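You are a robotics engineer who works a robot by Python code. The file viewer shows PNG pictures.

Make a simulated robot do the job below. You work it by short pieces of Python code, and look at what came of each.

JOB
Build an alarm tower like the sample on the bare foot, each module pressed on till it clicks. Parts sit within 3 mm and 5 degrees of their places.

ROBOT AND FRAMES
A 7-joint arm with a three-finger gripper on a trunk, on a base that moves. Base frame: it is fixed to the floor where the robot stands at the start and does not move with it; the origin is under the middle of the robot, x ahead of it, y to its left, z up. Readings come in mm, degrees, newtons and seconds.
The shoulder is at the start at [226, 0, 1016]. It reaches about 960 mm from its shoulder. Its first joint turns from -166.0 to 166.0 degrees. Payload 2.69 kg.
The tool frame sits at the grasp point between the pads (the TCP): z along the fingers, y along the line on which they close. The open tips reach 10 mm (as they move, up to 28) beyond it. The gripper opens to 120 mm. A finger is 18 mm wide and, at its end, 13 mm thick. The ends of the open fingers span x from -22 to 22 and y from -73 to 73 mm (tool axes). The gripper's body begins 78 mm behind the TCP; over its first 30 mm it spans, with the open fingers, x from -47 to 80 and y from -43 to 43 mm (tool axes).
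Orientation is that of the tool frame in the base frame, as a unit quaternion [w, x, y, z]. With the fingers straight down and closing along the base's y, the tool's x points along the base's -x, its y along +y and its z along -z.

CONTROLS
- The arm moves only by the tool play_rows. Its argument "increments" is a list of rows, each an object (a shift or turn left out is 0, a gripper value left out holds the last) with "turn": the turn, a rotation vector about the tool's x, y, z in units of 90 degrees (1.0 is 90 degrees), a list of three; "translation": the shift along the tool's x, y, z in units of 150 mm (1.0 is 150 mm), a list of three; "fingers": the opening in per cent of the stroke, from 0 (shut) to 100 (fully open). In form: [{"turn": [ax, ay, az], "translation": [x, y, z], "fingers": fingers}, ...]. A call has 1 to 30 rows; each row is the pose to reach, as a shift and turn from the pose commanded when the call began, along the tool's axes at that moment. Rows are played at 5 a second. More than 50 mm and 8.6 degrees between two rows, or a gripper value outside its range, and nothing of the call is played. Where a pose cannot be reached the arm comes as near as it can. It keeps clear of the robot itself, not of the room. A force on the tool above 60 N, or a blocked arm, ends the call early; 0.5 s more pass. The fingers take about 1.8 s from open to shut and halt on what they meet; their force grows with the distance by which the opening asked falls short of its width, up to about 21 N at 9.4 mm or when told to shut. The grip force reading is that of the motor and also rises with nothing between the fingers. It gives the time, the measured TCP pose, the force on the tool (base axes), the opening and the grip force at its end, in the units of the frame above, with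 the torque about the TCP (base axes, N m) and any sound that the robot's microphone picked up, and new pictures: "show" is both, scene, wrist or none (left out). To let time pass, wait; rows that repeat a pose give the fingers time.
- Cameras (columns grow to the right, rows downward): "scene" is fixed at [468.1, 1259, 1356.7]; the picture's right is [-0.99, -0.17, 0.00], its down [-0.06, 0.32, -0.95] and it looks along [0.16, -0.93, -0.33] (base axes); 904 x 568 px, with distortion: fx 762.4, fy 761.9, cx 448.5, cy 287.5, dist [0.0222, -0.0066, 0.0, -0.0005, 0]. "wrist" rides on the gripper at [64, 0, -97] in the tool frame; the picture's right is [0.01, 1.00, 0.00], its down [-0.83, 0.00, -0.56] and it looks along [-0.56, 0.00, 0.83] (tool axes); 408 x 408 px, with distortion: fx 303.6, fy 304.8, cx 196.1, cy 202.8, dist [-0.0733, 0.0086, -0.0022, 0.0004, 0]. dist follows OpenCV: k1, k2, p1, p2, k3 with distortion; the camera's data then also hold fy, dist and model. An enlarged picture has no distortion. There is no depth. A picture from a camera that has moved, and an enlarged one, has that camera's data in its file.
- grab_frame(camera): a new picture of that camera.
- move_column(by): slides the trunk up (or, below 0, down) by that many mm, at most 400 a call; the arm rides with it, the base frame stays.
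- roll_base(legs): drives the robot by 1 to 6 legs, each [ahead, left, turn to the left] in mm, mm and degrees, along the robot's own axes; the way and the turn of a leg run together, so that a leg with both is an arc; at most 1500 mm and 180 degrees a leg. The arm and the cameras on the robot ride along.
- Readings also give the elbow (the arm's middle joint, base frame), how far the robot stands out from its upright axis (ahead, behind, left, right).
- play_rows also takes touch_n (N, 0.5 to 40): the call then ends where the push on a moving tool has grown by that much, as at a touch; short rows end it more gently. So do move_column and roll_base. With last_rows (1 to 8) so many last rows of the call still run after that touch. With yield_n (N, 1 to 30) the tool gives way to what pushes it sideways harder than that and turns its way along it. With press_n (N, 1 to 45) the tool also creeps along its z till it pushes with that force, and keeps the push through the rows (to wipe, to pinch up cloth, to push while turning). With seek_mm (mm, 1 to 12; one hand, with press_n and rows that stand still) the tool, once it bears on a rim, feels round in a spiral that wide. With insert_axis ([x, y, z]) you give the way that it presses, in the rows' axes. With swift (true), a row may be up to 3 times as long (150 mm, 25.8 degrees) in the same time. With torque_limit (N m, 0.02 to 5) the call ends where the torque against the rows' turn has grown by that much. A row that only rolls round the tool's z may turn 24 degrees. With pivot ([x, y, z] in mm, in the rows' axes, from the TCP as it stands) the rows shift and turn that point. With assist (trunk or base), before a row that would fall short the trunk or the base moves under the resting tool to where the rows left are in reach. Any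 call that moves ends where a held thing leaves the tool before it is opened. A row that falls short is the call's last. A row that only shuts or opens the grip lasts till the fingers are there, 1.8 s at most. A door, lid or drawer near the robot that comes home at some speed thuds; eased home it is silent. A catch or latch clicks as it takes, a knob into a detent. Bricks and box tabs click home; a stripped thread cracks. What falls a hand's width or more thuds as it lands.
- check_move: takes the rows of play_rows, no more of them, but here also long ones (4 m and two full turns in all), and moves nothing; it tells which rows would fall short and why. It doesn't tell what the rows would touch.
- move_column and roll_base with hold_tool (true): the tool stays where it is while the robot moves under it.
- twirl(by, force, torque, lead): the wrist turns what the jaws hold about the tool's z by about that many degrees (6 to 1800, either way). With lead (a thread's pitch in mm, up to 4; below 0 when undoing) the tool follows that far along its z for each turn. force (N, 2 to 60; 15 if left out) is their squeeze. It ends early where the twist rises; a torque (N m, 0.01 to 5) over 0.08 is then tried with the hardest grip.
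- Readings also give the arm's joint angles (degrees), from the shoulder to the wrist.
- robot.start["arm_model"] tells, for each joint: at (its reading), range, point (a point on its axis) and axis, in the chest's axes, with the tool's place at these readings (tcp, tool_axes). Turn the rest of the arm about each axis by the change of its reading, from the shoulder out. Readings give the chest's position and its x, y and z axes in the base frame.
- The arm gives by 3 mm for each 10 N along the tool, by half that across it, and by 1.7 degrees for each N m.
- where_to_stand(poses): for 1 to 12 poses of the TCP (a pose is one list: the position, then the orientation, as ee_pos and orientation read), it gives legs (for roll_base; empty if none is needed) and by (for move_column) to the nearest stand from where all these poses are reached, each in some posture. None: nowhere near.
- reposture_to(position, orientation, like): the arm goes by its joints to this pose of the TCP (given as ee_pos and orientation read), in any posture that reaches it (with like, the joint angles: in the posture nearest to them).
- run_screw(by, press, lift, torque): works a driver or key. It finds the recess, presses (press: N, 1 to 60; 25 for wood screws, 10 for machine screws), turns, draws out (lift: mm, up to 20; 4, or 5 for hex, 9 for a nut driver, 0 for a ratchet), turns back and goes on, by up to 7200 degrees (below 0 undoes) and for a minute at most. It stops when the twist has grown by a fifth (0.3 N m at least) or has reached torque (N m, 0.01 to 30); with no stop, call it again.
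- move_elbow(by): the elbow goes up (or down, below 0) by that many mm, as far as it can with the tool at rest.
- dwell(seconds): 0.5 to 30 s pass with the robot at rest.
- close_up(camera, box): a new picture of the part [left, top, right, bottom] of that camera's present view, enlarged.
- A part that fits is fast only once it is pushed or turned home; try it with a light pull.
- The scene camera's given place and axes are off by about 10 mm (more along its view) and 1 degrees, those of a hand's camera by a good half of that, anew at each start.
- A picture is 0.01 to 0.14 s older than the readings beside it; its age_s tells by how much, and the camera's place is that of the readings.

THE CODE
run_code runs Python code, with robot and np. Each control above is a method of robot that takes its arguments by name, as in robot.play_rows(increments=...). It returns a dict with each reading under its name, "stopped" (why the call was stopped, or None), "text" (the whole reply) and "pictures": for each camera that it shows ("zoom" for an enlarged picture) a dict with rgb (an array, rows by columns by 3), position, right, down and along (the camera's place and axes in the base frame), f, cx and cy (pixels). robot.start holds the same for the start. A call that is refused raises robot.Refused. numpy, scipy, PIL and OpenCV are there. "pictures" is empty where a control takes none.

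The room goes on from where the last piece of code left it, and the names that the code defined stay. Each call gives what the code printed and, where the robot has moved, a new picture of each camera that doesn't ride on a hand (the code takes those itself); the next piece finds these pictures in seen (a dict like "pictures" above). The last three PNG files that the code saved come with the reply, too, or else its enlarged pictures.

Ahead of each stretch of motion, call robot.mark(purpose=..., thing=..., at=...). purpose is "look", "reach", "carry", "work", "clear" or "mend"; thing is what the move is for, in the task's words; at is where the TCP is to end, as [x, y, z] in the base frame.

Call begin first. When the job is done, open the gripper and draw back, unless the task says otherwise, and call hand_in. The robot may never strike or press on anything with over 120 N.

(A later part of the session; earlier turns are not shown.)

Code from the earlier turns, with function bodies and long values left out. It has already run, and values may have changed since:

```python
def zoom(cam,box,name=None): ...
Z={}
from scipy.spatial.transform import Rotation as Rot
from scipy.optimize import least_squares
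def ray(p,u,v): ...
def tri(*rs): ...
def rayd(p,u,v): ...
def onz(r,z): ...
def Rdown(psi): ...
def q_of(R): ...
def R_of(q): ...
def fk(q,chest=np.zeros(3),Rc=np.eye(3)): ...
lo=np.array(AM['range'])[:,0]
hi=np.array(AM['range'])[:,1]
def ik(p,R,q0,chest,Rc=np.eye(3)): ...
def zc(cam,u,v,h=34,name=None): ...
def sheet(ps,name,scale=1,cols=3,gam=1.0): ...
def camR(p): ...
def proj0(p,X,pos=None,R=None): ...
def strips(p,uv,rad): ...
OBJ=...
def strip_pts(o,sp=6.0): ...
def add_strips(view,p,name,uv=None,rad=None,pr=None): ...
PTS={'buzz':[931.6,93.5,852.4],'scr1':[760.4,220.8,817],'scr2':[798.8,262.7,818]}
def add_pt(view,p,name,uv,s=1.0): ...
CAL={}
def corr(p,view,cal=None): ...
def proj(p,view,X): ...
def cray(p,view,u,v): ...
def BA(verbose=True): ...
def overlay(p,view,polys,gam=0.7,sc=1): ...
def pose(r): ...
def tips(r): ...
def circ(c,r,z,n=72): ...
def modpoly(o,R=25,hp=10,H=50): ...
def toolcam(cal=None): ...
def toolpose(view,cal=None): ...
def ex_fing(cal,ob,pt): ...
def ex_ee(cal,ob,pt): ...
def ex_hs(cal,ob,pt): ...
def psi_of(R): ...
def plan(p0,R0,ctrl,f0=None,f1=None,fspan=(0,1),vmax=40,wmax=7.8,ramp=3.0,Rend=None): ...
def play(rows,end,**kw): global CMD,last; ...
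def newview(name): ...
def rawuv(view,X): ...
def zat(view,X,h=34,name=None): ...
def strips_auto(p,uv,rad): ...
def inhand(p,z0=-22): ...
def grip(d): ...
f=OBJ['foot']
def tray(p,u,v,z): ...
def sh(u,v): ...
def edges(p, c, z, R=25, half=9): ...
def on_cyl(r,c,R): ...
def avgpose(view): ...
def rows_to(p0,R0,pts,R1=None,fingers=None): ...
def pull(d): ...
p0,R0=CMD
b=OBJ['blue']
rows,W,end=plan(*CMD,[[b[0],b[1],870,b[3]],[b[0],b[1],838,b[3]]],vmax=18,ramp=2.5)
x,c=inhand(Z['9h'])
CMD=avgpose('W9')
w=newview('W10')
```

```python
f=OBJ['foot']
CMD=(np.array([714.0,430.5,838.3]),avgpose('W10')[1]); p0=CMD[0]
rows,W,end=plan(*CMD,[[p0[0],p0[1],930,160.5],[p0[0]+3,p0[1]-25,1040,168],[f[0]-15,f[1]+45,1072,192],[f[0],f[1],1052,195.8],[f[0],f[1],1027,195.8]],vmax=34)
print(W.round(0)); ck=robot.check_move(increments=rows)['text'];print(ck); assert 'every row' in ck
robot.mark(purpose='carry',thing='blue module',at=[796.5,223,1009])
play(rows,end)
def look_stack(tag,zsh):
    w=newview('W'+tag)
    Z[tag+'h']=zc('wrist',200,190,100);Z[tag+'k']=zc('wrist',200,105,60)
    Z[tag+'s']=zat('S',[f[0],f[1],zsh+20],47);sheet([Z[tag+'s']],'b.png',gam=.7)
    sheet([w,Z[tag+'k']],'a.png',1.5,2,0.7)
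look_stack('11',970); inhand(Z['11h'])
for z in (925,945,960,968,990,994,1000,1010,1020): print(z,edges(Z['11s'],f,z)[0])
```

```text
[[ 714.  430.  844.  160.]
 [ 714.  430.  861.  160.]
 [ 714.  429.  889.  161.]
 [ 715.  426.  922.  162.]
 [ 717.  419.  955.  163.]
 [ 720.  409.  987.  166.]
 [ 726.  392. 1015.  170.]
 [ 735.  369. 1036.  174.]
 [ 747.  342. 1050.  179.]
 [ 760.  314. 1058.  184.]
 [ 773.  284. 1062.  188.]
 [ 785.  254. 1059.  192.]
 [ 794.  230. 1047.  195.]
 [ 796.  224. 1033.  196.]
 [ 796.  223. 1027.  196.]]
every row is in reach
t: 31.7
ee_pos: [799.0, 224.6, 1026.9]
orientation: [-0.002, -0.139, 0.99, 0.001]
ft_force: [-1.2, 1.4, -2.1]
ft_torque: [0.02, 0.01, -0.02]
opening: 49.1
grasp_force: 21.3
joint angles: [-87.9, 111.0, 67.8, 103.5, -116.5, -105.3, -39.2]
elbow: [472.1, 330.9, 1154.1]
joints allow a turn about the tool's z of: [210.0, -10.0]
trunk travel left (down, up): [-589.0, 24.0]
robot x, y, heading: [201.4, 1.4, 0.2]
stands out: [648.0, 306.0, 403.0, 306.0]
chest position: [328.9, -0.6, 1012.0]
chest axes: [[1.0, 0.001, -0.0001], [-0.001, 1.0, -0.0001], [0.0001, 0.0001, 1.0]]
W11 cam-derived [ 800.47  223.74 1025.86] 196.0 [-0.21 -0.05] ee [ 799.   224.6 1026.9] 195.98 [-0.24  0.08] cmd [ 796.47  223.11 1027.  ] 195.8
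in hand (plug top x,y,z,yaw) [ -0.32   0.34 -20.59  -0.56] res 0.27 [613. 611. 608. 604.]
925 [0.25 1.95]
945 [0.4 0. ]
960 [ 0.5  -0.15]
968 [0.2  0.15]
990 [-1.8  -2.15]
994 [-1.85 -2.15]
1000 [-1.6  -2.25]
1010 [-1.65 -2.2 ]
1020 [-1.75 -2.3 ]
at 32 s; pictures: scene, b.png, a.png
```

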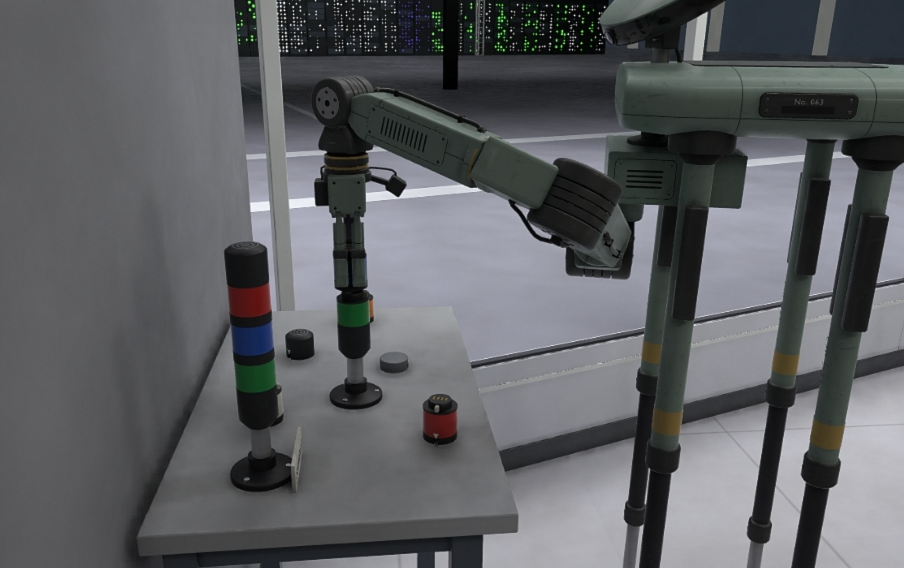

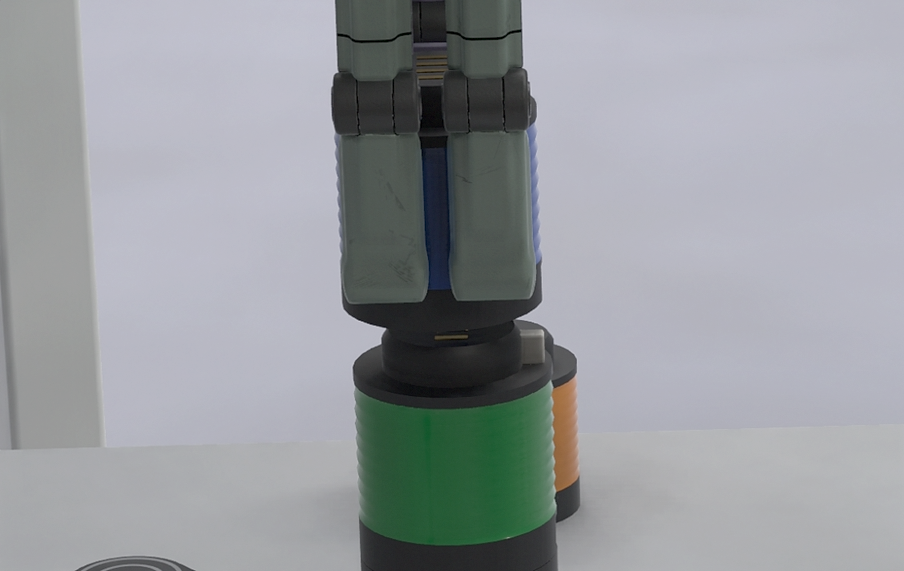

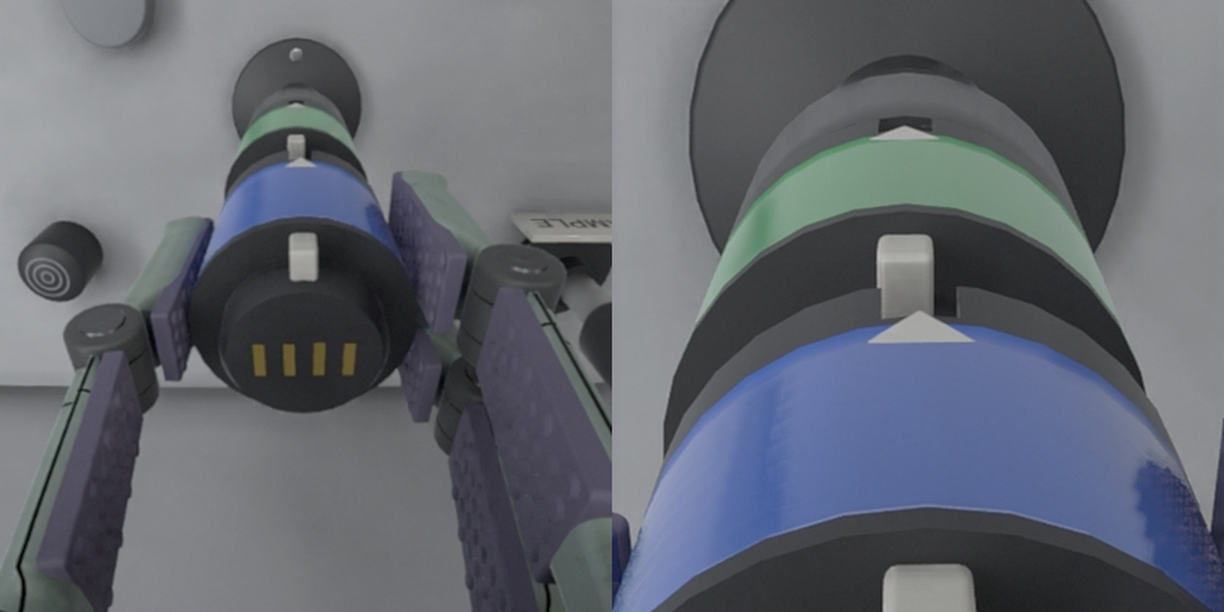

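```python
k=tray(Z['11k'],*sh(905.5,237),56.7);rim=tray(Z['11k'],*sh(905,213),56.7)
n=(tray(Z['11k'],*sh(881,288),39.4)+tray(Z['11k'],*sh(958,288),39.4))/2
print(k,rim,n)
dx,dy=2.2,k[1]-n[1]; print(dx,dy); assert abs(dy)<2
CMD=avgpose('W11'); p0,R0=CMD
R1=Rot.from_rotvec([0,np.radians(-0.1),0]).as_matrix()@Rdown(195.85); print(np.degrees(R1[:2,2]))
pa=p0+R0@np.array([dx,dy,39.4])-R1@np.array([0,0,39.4]); print(pa)
rows,end=rows_to(p0,R0,[pa-[0,0,d] for d in(1.5,4,7,10,13,15,17,18.5,20,21)],R1)
r=play(rows,end,touch_n=10)
look_stack('12',970); inhand(Z['12h']);
```

```text
[24.47 -1.08 56.7 ] [26.61 -1.12 56.7 ] [24.47  0.09 39.4 ]
2.2 -1.1653408187848584
[0.1 0. ]
[ 797.72  222.46 1026.39]
t: 33.9
ee_pos: [796.9, 222.4, 1014.0]
orientation: [0.006, -0.139, 0.99, 0.003]
ft_force: [-0.1, 0.7, -0.5]
ft_torque: [0.01, -0.02, -0.04]
opening: 49.1
grasp_force: 20.7
joint angles: [-88.7, 109.7, 68.0, 106.1, -115.1, -103.9, -40.2]
elbow: [464.4, 335.9, 1145.6]
joints allow a turn about the tool's z of: [210.0, -20.0]
trunk travel left (down, up): [-589.0, 24.0]
robot x, y, heading: [201.3, 1.4, 0.2]
stands out: [645.0, 306.0, 407.0, 306.0]
chest position: [328.8, -0.6, 1011.9]
chest axes: [[1.0, 0.001, -0.0001], [-0.001, 1.0, -0.0001], [0.0001, 0.0001, 1.0]]
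stopped in row 8: the force on the tool changed by as much as was asked; the commanded pose now lies on the row's line, as far along as the tool got
W12 cam-derived [ 796.23  222.78 1014.17] 195.99 [0.65 0.21] ee [ 796.9  222.4 1014. ] 195.98 [0.63 0.44] cmd [ 796.9  222.4 1014. ] 195.98
in hand (plug top x,y,z,yaw) [ -0.31   0.35 -20.6   -0.57] res 0.22 [612. 610. 608. 605.]
at 34 s; pictures: scene, b.png, a.png
```

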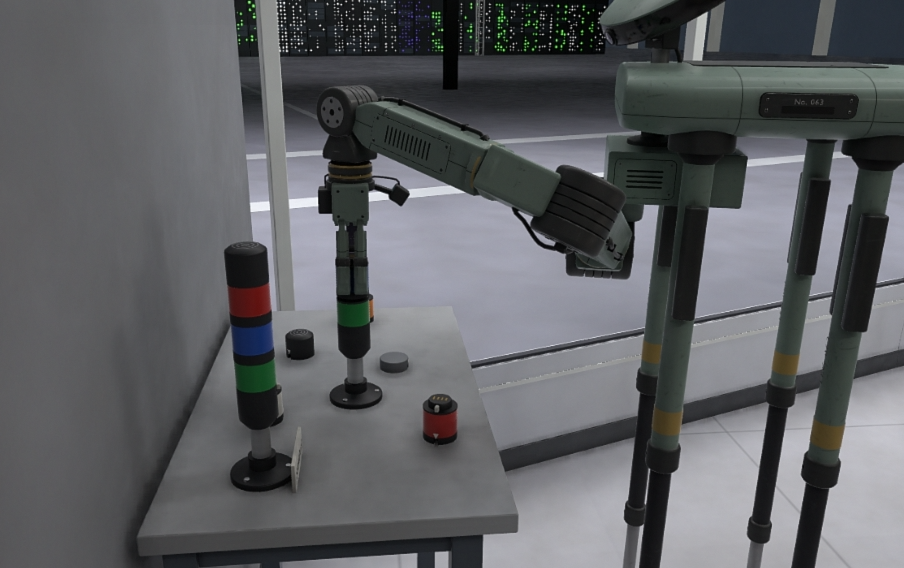

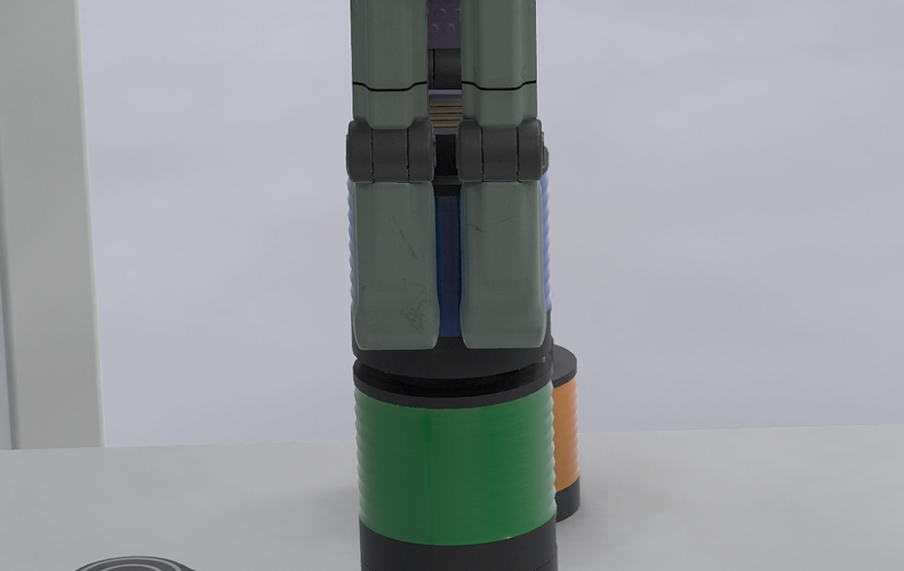

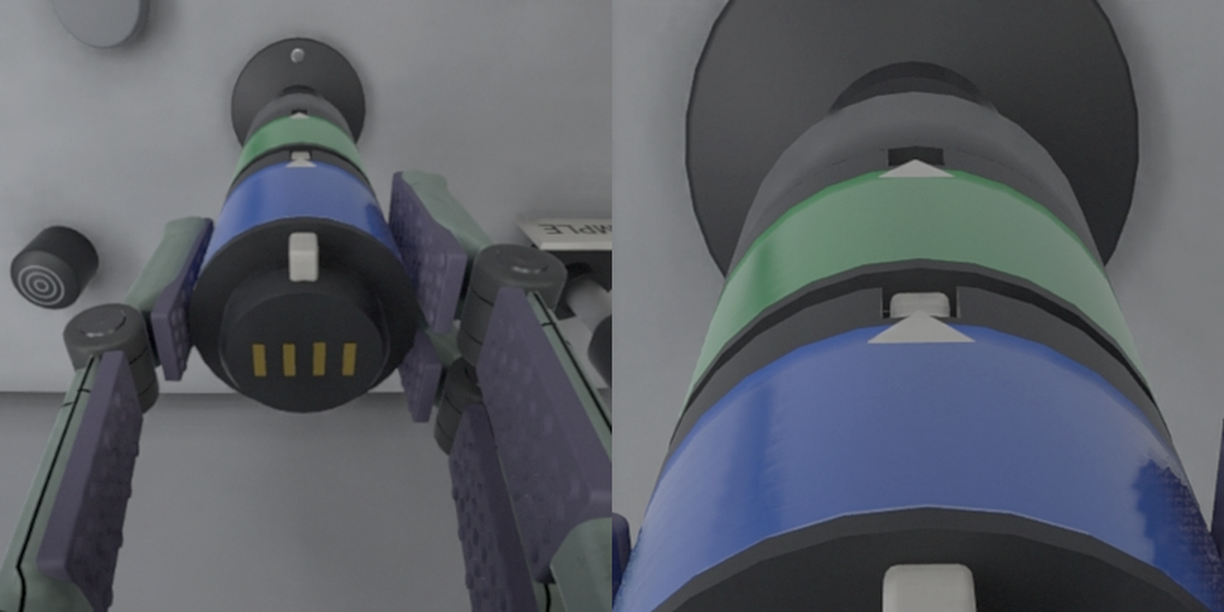

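```python
CMD=avgpose('W12'); p0,R0=CMD
R1=Rot.from_matrix([R0,Rdown(195.9)]).mean().as_matrix()
pa=p0+R0@np.array([0,0,39.4])-R1@np.array([0,0,39.4])
rows,end=rows_to(p0,R0,[pa-[0,0,d] for d in(2,4,6,8,9.5,11)],R1)
robot.mark(purpose='work',thing='blue module',at=[796.6,222.7,1009])
r=play(rows,end,touch_n=28)
look_stack('13',970); inhand(Z['13h']);
```

```text
t: 35.4
ee_pos: [796.9, 221.4, 1008.1]
orientation: [0.002, -0.138, 0.99, 0.002]
ft_force: [4.0, 2.2, 13.8]
ft_torque: [0.11, -0.07, -0.03]
opening: 49.1
grasp_force: 21.0
joint angles: [-88.4, 109.0, 68.5, 106.2, -114.7, -103.9, -40.2]
elbow: [469.1, 333.9, 1143.6]
joints allow a turn about the tool's z of: [210.0, -20.0]
trunk travel left (down, up): [-589.0, 24.0]
robot x, y, heading: [201.4, 1.4, 0.2]
stands out: [645.0, 306.0, 408.0, 306.0]
chest position: [328.3, -0.9, 1012.1]
chest axes: [[1.0, 0.001, 0.0007], [-0.001, 1.0, 0.0002], [-0.0007, -0.0002, 1.0]]
heard: snap
W13 cam-derived [ 797.85  222.92 1008.  ] 195.85 [0.17 0.08] ee [ 796.9  221.4 1008.1] 195.87 [0.2  0.26] cmd [ 796.78  222.7  1003.09] 195.94
in hand (plug top x,y,z,yaw) [ -0.17   0.33 -20.66  -0.7 ] res 0.16 [620. 610. 608. 603.]
at 35 s; pictures: scene, b.png, a.png
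```

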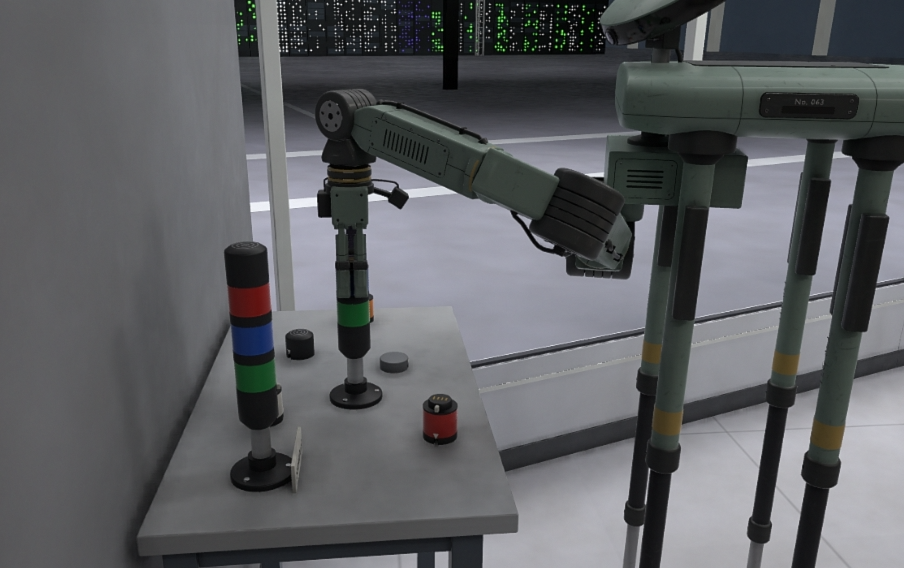

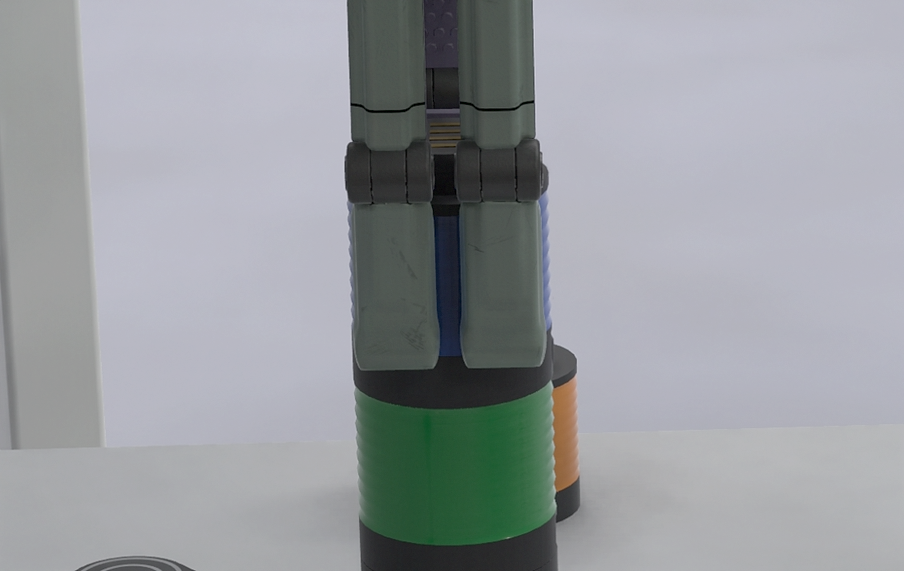

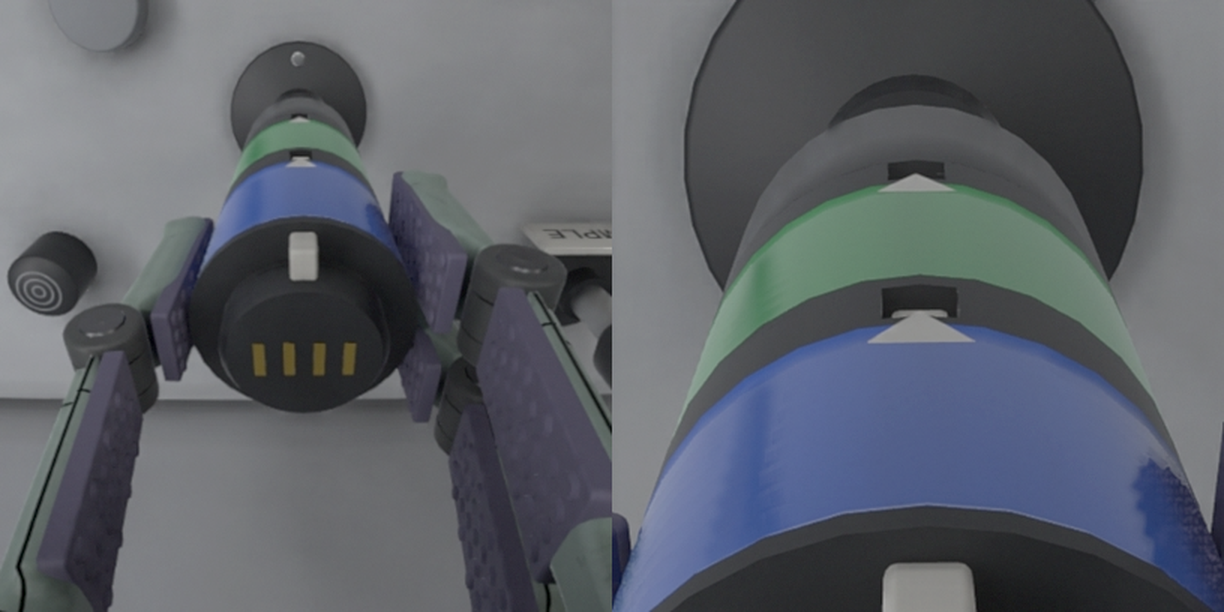

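```python
def pull(d):
    p0,R0=CMD
    rows,end=rows_to(p0,R0,[p0+[0,0,d*a] for a in(.45,.8,1)])
    return play(rows,end)
pull(7.0)
look_stack('14',970); inhand(Z['14h']);
```

```text
t: 36.1
ee_pos: [797.1, 221.3, 1008.1]
orientation: [0.001, -0.138, 0.99, 0.002]
ft_force: [2.4, 3.6, -3.3]
ft_torque: [0.09, -0.16, -0.02]
opening: 49.1
grasp_force: 20.1
joint angles: [-88.3, 109.1, 68.4, 106.1, -114.8, -104.2, -40.3]
elbow: [469.1, 333.9, 1143.6]
joints allow a turn about the tool's z of: [210.0, -20.0]
trunk travel left (down, up): [-589.0, 24.0]
robot x, y, heading: [201.4, 1.4, 0.2]
stands out: [646.0, 306.0, 408.0, 306.0]
chest position: [329.0, -0.4, 1011.7]
chest axes: [[1.0, 0.0011, -0.0003], [-0.0011, 1.0, -0.0003], [0.0003, 0.0003, 1.0]]
W14 cam-derived [ 795.86  222.87 1009.12] 195.87 [-0.06  0.28] ee [ 797.1  221.3 1008.1] 195.87 [0.08 0.24] cmd [ 796.78  222.7  1010.09] 195.94
in hand (plug top x,y,z,yaw) [ -0.08   0.34 -20.69  -0.7 ] res 0.15 [619. 615. 609. 605.]
at 36 s; pictures: scene, b.png, a.png
```

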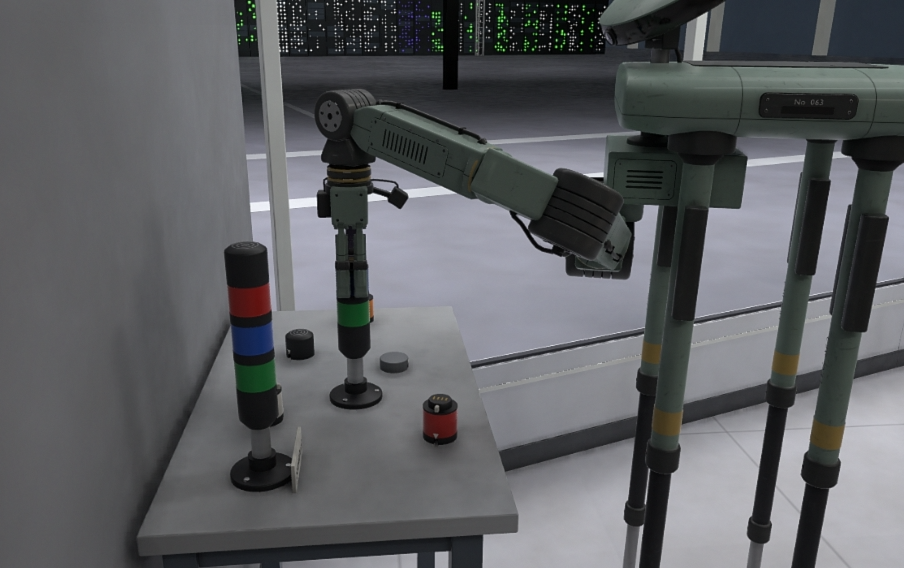

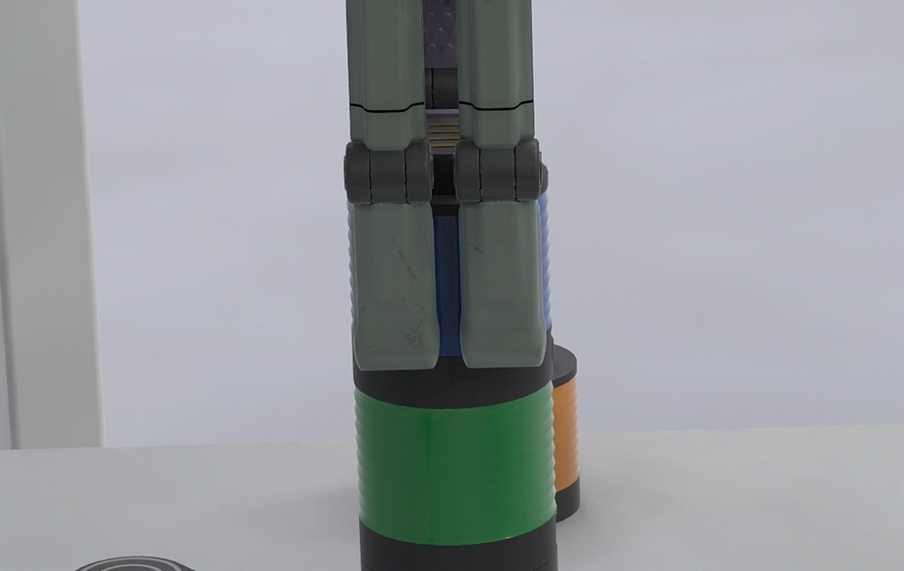

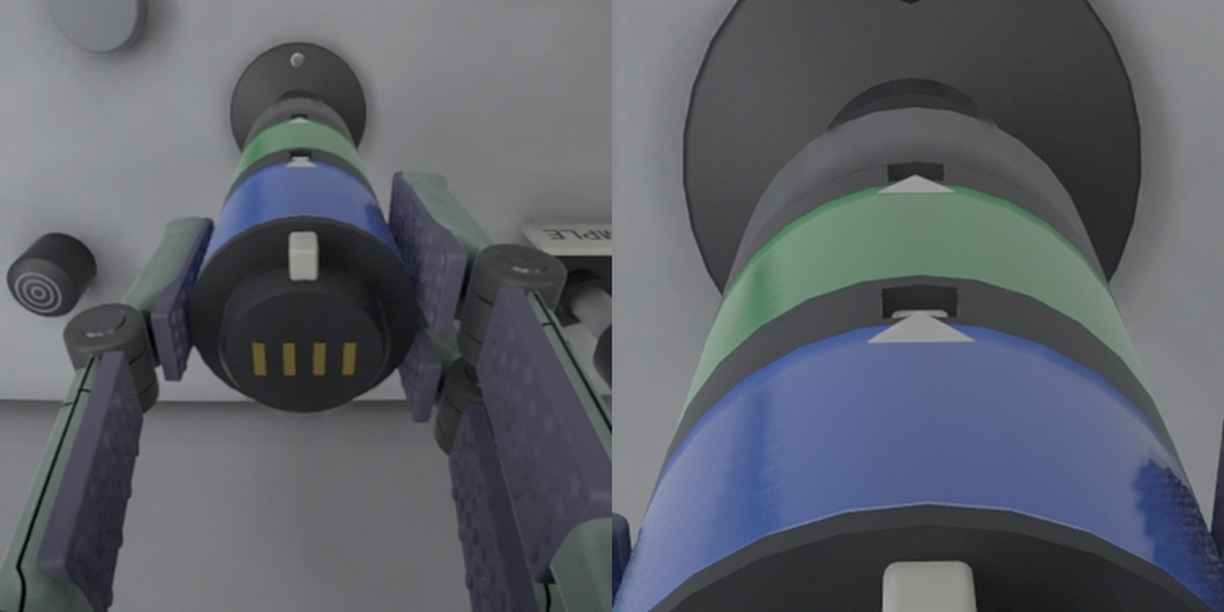

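```python
b=OBJ['red']; p0,R0=CMD
rows,W,end=plan(p0,R0,[[p0[0],p0[1],1055,196],[p0[0]-12,p0[1]+2,1085,188],[b[0]+35,b[1]-30,1065,118],[b[0],b[1],980,b[3]+2],[b[0],b[1],900,b[3]]],vmax=36)
print(np.c_[W,np.hypot(W[:,0]-f[0],W[:,1]-f[1])].round(0)); ck=robot.check_move(increments=rows)['text'];print(ck); assert 'every row' in ck
robot.mark(purpose='clear',thing='blue module',at=[796.7,222.5,1010])
robot.play_rows(increments=[dict(fingers=68)])
robot.mark(purpose='reach',thing='red module',at=[642,318,838])
play(rows,end)
w=newview('W15')
Z['15b']=zat('W15',b,70);Z['15s']=zat('S',[f[0],f[1],960],70);sheet([Z['15s']],'b.png',gam=.6)
sheet([w,overlay(Z['15b'],'W15',modpoly(b),1)],'a.png',1.5,2,0.7)
```

```text
[[ 797.  223. 1016.  196.    0.]
 [ 796.  223. 1033.  195.    1.]
 [ 790.  225. 1059.  192.    6.]
 [ 779.  230. 1071.  184.   19.]
 [ 768.  236. 1075.  177.   31.]
 [ 756.  242. 1075.  169.   44.]
 [ 745.  249. 1074.  162.   58.]
 [ 734.  255. 1072.  154.   71.]
 [ 722.  262. 1069.  147.   84.]
 [ 711.  269. 1064.  139.   97.]
 [ 700.  276. 1058.  132.  110.]
 [ 689.  283. 1050.  125.  122.]
 [ 679.  290. 1039.  117.  135.]
 [ 669.  297. 1026.  110.  147.]
 [ 660.  304. 1008.  103.  159.]
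 [ 651.  310.  983.   96.  169.]
 [ 645.  315.  952.   91.  177.]
 [ 643.  317.  923.   88.  180.]
 [ 642.  318.  906.   87.  181.]
 [ 642.  318.  900.   87.  181.]]
every row is in reach
t: 41.8
ee_pos: [641.1, 316.8, 900.2]
orientation: [-0.002, 0.726, 0.688, -0.004]
ft_force: [-0.2, -0.3, 0.3]
ft_torque: [0.0, -0.01, -0.01]
opening: 81.5
grasp_force: 0.1
joint angles: [-119.6, 102.4, 76.1, 123.3, -108.4, -95.0, 87.2]
elbow: [284.5, 323.9, 1094.4]
joints allow a turn about the tool's z of: [90.0, -10.0]
trunk travel left (down, up): [-589.0, 24.0]
robot x, y, heading: [201.4, 1.4, 0.2]
stands out: [503.0, 306.0, 404.0, 306.0]
chest position: [327.3, 0.1, 1010.6]
chest axes: [[1.0, 0.001, 0.0001], [-0.001, 1.0, 0.0001], [-0.0001, -0.0001, 1.0]]
W15 cam-derived [640.07 317.26 900.66] 87.02 [-0.65 -0.2 ] ee [641.1 316.8 900.2] 86.92 [-0.49 -0.15] cmd [642.39 317.57 900.  ] 87.16
at 42 s; pictures: scene, b.png, a.png
```

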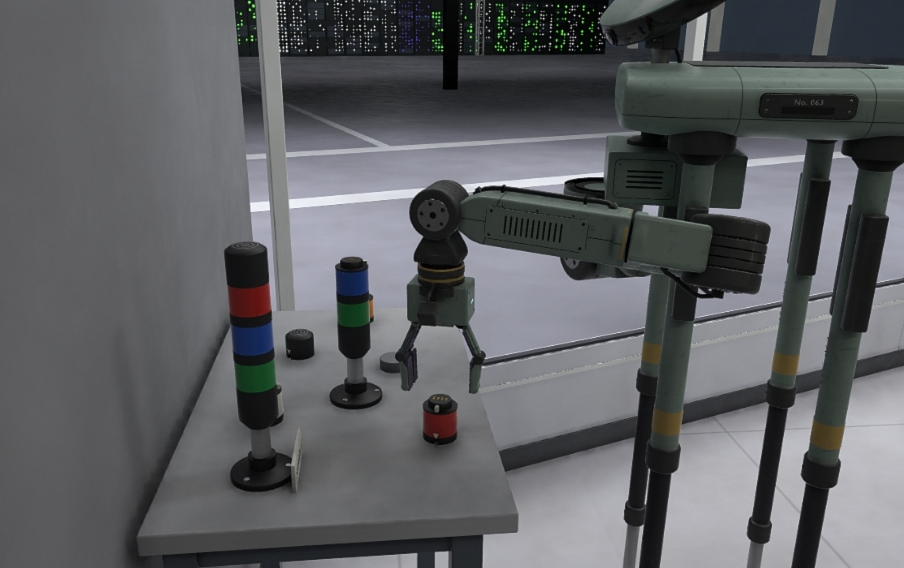

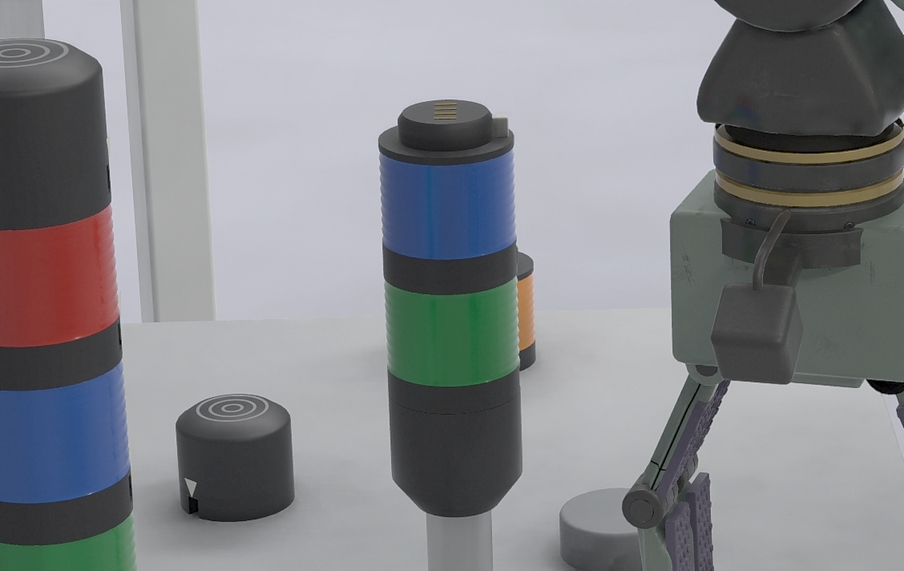

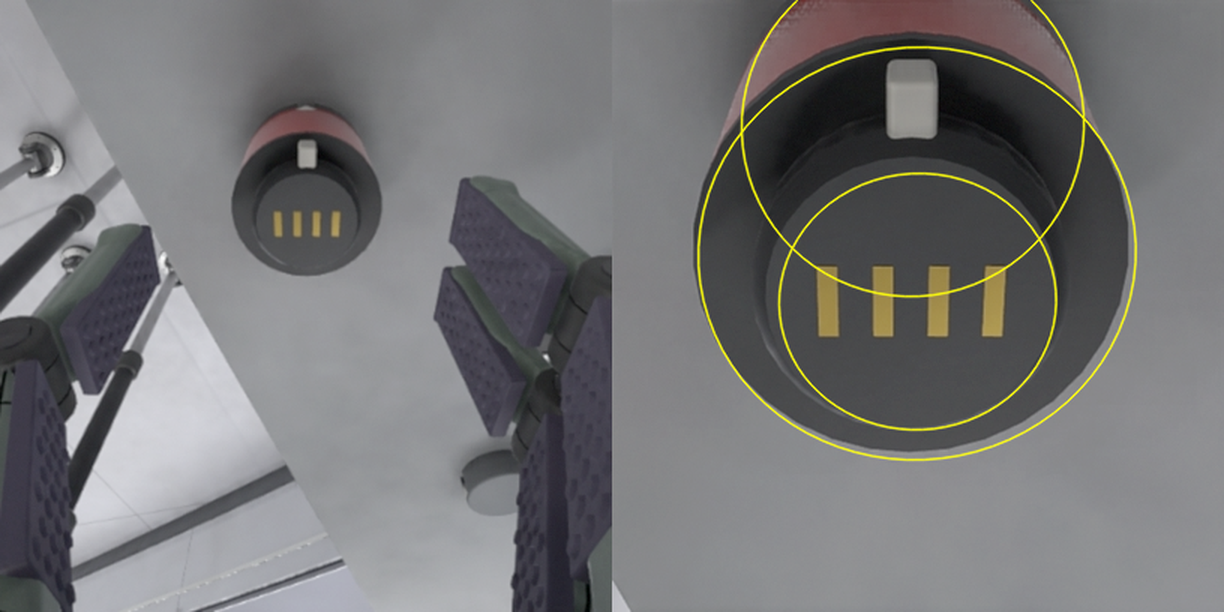

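```python
add_strips('W15',Z['15b'],'red')
import io,contextlib
with contextlib.redirect_stdout(io.StringIO()): BA(False)
b=OBJ['red'];f=OBJ['foot'];print(b,f,CAL['W'])
CMD=toolpose('W15'); print(CMD[0])
rows,W,end=plan(*CMD,[[b[0],b[1],870,b[3]],[b[0],b[1],837,b[3]]],vmax=18,ramp=2.5)
play(rows,end)
w=newview('W16')
Z['16h']=zc('wrist',200,190,100); x,c=inhand(Z['16h'])
assert np.abs(x[:2]).max()<3 and abs(x[2]+22.5)<3
CMD=avgpose('W16')
grip([x[0],x[1],0])
w=newview('W17')
Z['17h']=zc('wrist',200,190,100); xh,c=inhand(Z['17h'])
sheet([w,Z['17h']],'a.png',1.5,2,0.7)
```

```text
W15 red [[253.7, 202.0], [217.2, 200.2], [180.0, 200.5], [143.5, 200.5]] [570. 610. 596. 601.]
[642.44 317.71 859.08  86.9 ] [796.51 223.13 928.95 196.21] [-0.87 -0.05  8.22  0.02 -0.56  0.23]
[640.7 316.8 900.9]
t: 43.6
ee_pos: [644.9, 317.1, 835.0]
orientation: [0.001, 0.726, 0.688, -0.002]
ft_force: [-0.2, 0.4, 0.3]
ft_torque: [0.03, -0.01, 0.0]
opening: 81.5
grasp_force: 0.2
joint angles: [-119.4, 98.0, 84.1, 126.1, -100.2, -90.1, 86.0]
elbow: [285.1, 326.2, 1064.7]
joints allow a turn about the tool's z of: [80.0, -140.0]
trunk travel left (down, up): [-589.0, 24.0]
robot x, y, heading: [201.4, 1.4, 0.2]
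stands out: [506.0, 306.0, 404.0, 306.0]
chest position: [327.4, 0.2, 1010.9]
chest axes: [[1.0, 0.001, 0.0], [-0.001, 1.0, 0.0], [0.0, 0.0, 1.0]]
W16 cam-derived [643.28 317.57 835.45] 87.03 [-0.18 -0.13] ee [644.9 317.1 835. ] 86.92 [-0.09 -0.24] cmd [642.44 317.71 837.  ] 86.9
in hand (plug top x,y,z,yaw) [  0.35  -0.74 -22.9    0.16] res 0.14 [661. 636. 597. 596.]
t: 45.5
ee_pos: [643.7, 317.7, 836.6]
orientation: [0.002, 0.727, 0.686, 0.001]
ft_force: [0.5, 0.7, 0.2]
ft_torque: [0.04, -0.02, 0.02]
opening: 49.4
grasp_force: 20.8
joint angles: [-119.7, 97.8, 84.0, 126.2, -100.0, -90.1, 86.4]
elbow: [278.7, 326.0, 1059.2]
joints allow a turn about the tool's z of: [80.0, -140.0]
trunk travel left (down, up): [-589.0, 24.0]
robot x, y, heading: [201.4, 1.4, 0.2]
stands out: [488.0, 306.0, 405.0, 306.0]
chest position: [327.4, 0.2, 1010.9]
chest axes: [[1.0, 0.001, 0.0], [-0.001, 1.0, 0.0], [0.0, 0.0, 1.0]]
W17 cam-derived [643.93 318.   835.36] 86.78 [ 0.13 -0.06] ee [643.7 317.7 836.6] 86.68 [ 0.24 -0.09] cmd [643.37 317.73 835.23] 86.97
in hand (plug top x,y,z,yaw) [  1.36   0.24 -23.43  -9.79] res 6.4 [700. 653. 437. 126.]
at 46 s; pictures: scene, a.png
```

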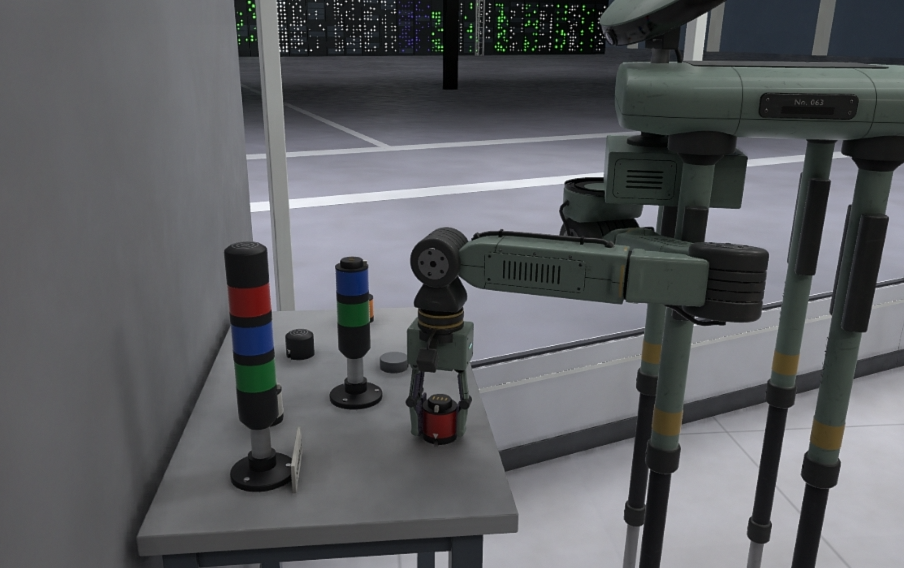

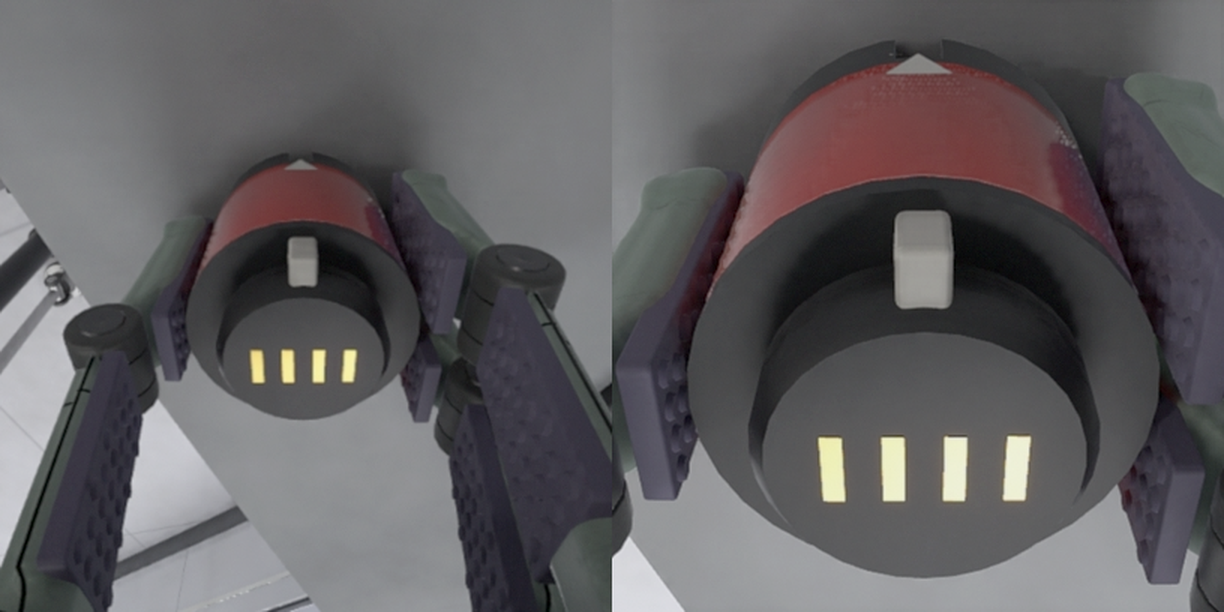

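```python
def redch(p):
    q=dict(p); r_=p['rgb'][...,0]; q['rgb']=np.stack([r_,r_,0*r_],-1); return q
xh,c=inhand(redch(Z['17h'])); assert abs(xh[3])<1.5
ps=196.25+xh[3]; zb=xh[2]+60; zh=1037+zb
CMD=avgpose('W17'); p0=CMD[0]
rows,W,end=plan(*CMD,[[p0[0],p0[1],940,88],[p0[0]+15,p0[1]-10,1085,115],[f[0]-40,f[1]+24,zh+32,177],[f[0],f[1],zh+20,ps],[f[0],f[1],zh,ps]],vmax=34)
print(np.c_[W,np.hypot(W[:,0]-f[0],W[:,1]-f[1])].round(0)); ck=robot.check_move(increments=rows)['text'];print(ck); assert 'every row' in ck
robot.mark(purpose='carry',thing='red module',at=[796.5,223,1057])
play(rows,end)
look_stack('18',1020); inhand(redch(Z['18h']))
for z in (975,995,1010,1018,1040,1044,1050,1060,1070): print(z,edges(Z['18s'],f,z)[0])
```

```text
in hand (plug top x,y,z,yaw) [ -0.2    0.31 -22.75  -0.25] res 0.04 [651. 646. 629. 619.]
[[ 644.  318.  841.   87.  180.]
 [ 644.  318.  858.   87.  180.]
 [ 644.  317.  886.   88.  179.]
 [ 646.  317.  918.   91.  177.]
 [ 648.  315.  951.   94.  174.]
 [ 652.  313.  982.   99.  170.]
 [ 657.  309. 1011.  105.  164.]
 [ 664.  305. 1034.  112.  156.]
 [ 672.  300. 1054.  119.  146.]
 [ 681.  294. 1068.  127.  135.]
 [ 691.  288. 1079.  134.  123.]
 [ 702.  281. 1087.  141.  111.]
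 [ 713.  274. 1093.  149.   97.]
 [ 725.  267. 1097.  157.   83.]
 [ 738.  259. 1099.  164.   69.]
 [ 750.  251. 1100.  172.   54.]
 [ 764.  243. 1099.  179.   38.]
 [ 778.  235. 1097.  186.   22.]
 [ 790.  227. 1091.  193.    8.]
 [ 796.  223. 1080.  196.    1.]
 [ 797.  223. 1074.  196.    0.]]
would fall short: row 15, 16, 17 (row 15: the arm would meet the robot's body; short by 6.0 mm and 3.0 degrees; another posture of the arm reaches the last pose; with assist the robot looks for a place from which the rows are in reach)
Traceback (most recent call last):
  File "code34", line 8, in <module>
    print(np.c_[W,np.hypot(W[:,0]-f[0],W[:,1]-f[1])].round(0)); ck=robot.check_move(increments=rows)['text'];print(ck); assert 'every row' in ck
                                                                                                                               ^^^^^^^^^^^^^^^^^
AssertionError
at 46 s; pictures: scene
```

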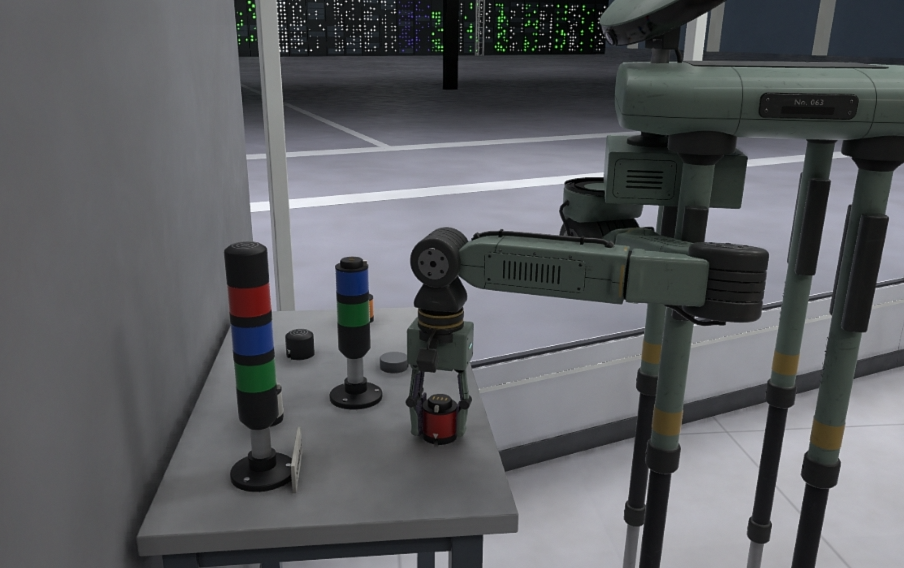

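```python
def long_rows(ws,p0=None,R0=None):
    if p0 is None: p0,R0=CMD
    return [dict(translation=(R0.T@(np.array(w[:3])-p0)/150).tolist(),turn=(np.degrees(Rot.from_matrix(R0.T@Rdown(w[3])).as_rotvec())/90).tolist()) for w in ws]
for psi in (196,):
  for xy in [(796.5,223),(740,260),(740,200),(860,223),(900,223),(900,280),(860,150),(940,150),(940,260),(796,423)]:
    ws=[[xy[0],xy[1],950,140]]+[[xy[0],xy[1],z,psi] for z in range(1050,1171,10)]
    t=robot.check_move(increments=long_rows(ws))['text']
    print(psi,xy,t[:150])
```

```text
196 (796.5, 223) would fall short: row 8, 9, 10, 11, 12, 13, 14 (row 8: the arm would meet the robot's body; short by 8.0 mm and 0.0 degrees; no clear posture reaches 
196 (740, 260) would fall short: row 8, 9, 10, 11, 12, 13, 14 (row 8: the arm would meet the robot's body; short by 12.0 mm and 0.0 degrees; no clear posture reaches
196 (740, 200) would fall short: row 8, 9, 10, 11, 12, 13, 14 (row 8: the arm would meet the robot's body; short by 8.0 mm and 0.0 degrees; another posture of the ar
196 (860, 223) would fall short: row 10, 11, 12, 13, 14 (row 10: the arm would meet the robot's body; short by 5.0 mm and 0.0 degrees; no clear posture reaches the l
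196 (900, 223) would fall short: row 13, 14 (row 13: joint 2, 6 at its end (1 is at the shoulder); short by 8.0 mm and 0.0 degrees; no clear posture reaches the last
196 (900, 280) would fall short: row 13, 14 (row 13: joint 2, 6 at its end (1 is at the shoulder); short by 12.0 mm and 0.0 degrees; no clear posture reaches the las
196 (860, 150) would fall short: row 13, 14 (row 13: the arm would meet the robot's body; short by 12.0 mm and 0.0 degrees; no clear posture reaches the last pose fr
196 (940, 150) would fall short: row 13, 14 (row 13: joint 2, 6 at its end (1 is at the shoulder); short by 10.0 mm and 0.0 degrees; no clear posture reaches the las
196 (940, 260) would fall short: row 12, 13, 14 (row 12: joint 2, 6 at its end (1 is at the shoulder); short by 4.0 mm and 0.0 degrees; no clear posture reaches the 
196 (796, 423) would fall short: row 6, 7, 8, 9, 10, 11, 12, 13, 14 (row 6: the arm would meet the robot's body; short by 10.0 mm and 0.0 degrees; no clear posture r
at 46 s; pictures: scene
```

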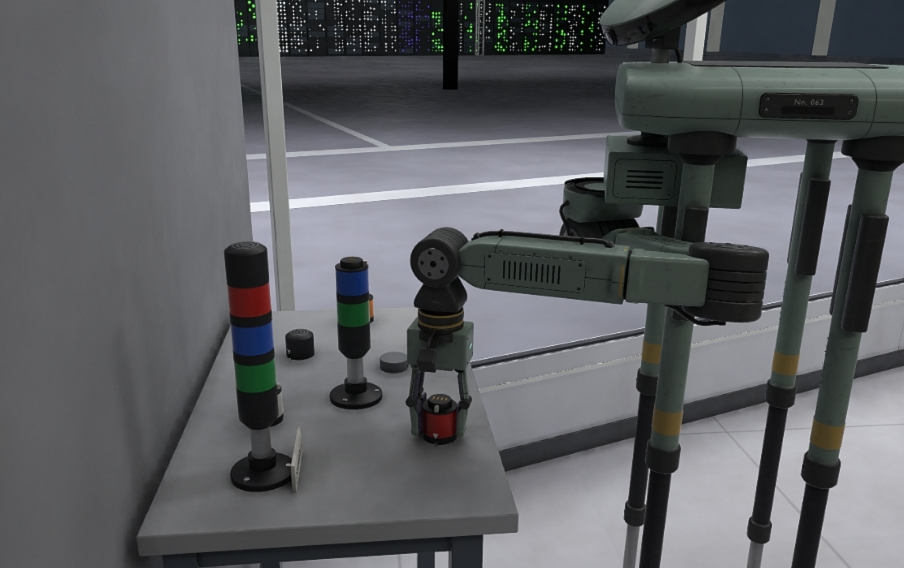

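```python
def ik2(p,R,q0,chest,ez):
    def f_(q):
        t,Rt,P=fk(q,chest)
        return np.r_[t-p,300*Rot.from_matrix(Rt@R.T).as_rotvec(),0.2*(P[3][2]-ez),0.002*(q-q0)]
    s=least_squares(f_,np.clip(q0,lo+.1,hi-.1),bounds=(lo,hi)); return s.x,np.linalg.norm(s.fun[:6])
def clear(q,chest,c,top):
    P=fk(q,chest)[2]; a=P[5]-P[4]; a/=np.linalg.norm(a)
    def d(X): return np.hypot(max(np.hypot(X[0]-c[0],X[1]-c[1])-25,0),max(X[2]-top,0))
    return min(d(P[5]-a*s) for s in np.linspace(0,360,37))-42, d(P[3])-62
for sx,sy in [(0,0),(-140,0),(-100,-60),(-100,-100),(-80,-140),(-120,-100),(-100,-140),(-60,-180)]:
    ch=np.array([327.5+sx,0.5+sy,1011])
    q,e=ik2(np.array([943,80,832.]),Rdown(60),np.array([-50,95,85,80,-95,-93,80.]),ch,1045)
    ws=[[796.5-sx,223-sy,950,140]]+[[796.5-sx,223-sy,z,196] for z in range(1100,1171,10)]
    t=robot.check_move(increments=long_rows(ws))['text']
    t2=robot.check_move(increments=long_rows([[943-sx,80-sy,z,60] for z in(1050,950,832)]))['text']
    print((sx,sy),q.round(0),round(e,1),np.round(clear(q,ch,f,1080)),t[:110],'|',t2[:60])
print(on_cyl(cray(Z['3s'],'S',195+(157+.5)/4-.5,330+(650+.5)/4-.5),PTS['buzz'],25.3))
for uv in [(141,747),(200,771),(138,643),(194,660)]: print(on_cyl(cray(Z['3s'],'S',195+(uv[0]+.5)/4-.5,330+(uv[1]+.5)/4-.5),PTS['buzz'],25))
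print([edges(Z['3s'],PTS['buzz'],z)[0] for z in (805,820,830)])
```

```text
(0, 0) [-58.  95.  86.  98. -96. -93.  80.] 0.0 [-42.  75.] would fall short: row 3, 4, 5, 6, 7, 8, 9 (row 3: the arm would meet the robot's body; short by 9.0 mm and 0.0 | every row is in reach
(-140, 0) [-36.  95.  90.  58. -94. -93.  98.] 0.0 [ 10. 116.] would fall short: row 8, 9 (row 8: joint 2, 6 at its end (1 is at the shoulder); short by 11.0 mm and 0.0 degr | every row is in reach
(-100, -60) [-47.  95.  89.  69. -94. -93.  98.] 0.0 [ 12. 118.] would fall short: row 8, 9 (row 8: joint 2, 6 at its end (1 is at the shoulder); short by 11.0 mm and 0.0 degr | every row is in reach
(-100, -100) [-49.  95.  89.  66. -94. -93. 103.] 0.0 [ 29. 134.] would fall short: row 8, 9 (row 8: joint 2, 6 at its end (1 is at the shoulder); short by 12.0 mm and 0.0 degr | every row is in reach
(-80, -140) [-54.  95.  89.  68. -94. -93. 106.] 0.0 [ 38. 143.] would fall short: row 7, 8, 9 (row 7: joint 2, 6 at its end (1 is at the shoulder); short by 10.0 mm and 0.0 d | every row is in reach
(-120, -100) [-45.  95.  90.  58. -94. -93. 107.] 0.0 [ 38. 144.] would fall short: row 7, 8, 9 (row 7: joint 2, 6 at its end (1 is at the shoulder); short by 6.0 mm and 0.0 de | every row is in reach
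(-100, -140) [-50.  95.  89.  61. -94. -93. 109.] 0.0 [ 46. 152.] would fall short: row 7, 8, 9 (row 7: joint 2, 6 at its end (1 is at the shoulder); short by 7.0 mm and 0.0 de | every row is in reach
(-60, -180) [-59.  95.  89.  69. -94. -93. 110.] 0.0 [ 48. 155.] would fall short: row 5, 6, 7, 8, 9 (row 5: the arm would meet the robot's body; short by 9.0 mm and 0.0 degre | every row is in reach
(array([955.06, 102.32, 807.96]), np.float64(62.42957657699904))
(array([957.55, 100.46, 799.18]), np.float64(55.36924261937531))
(array([951.88, 103.39, 799.04]), np.float64(70.0499324658775))
(array([957.16, 100.73, 807.65]), np.float64(56.470112733321386))
(array([951.79, 103.43, 807.92]), np.float64(70.27310184507589))
[array([0.55, 0.15]), array([0.55, 0.2 ]), array([0.55, 0.2 ])]
at 46 s; pictures: scene
```

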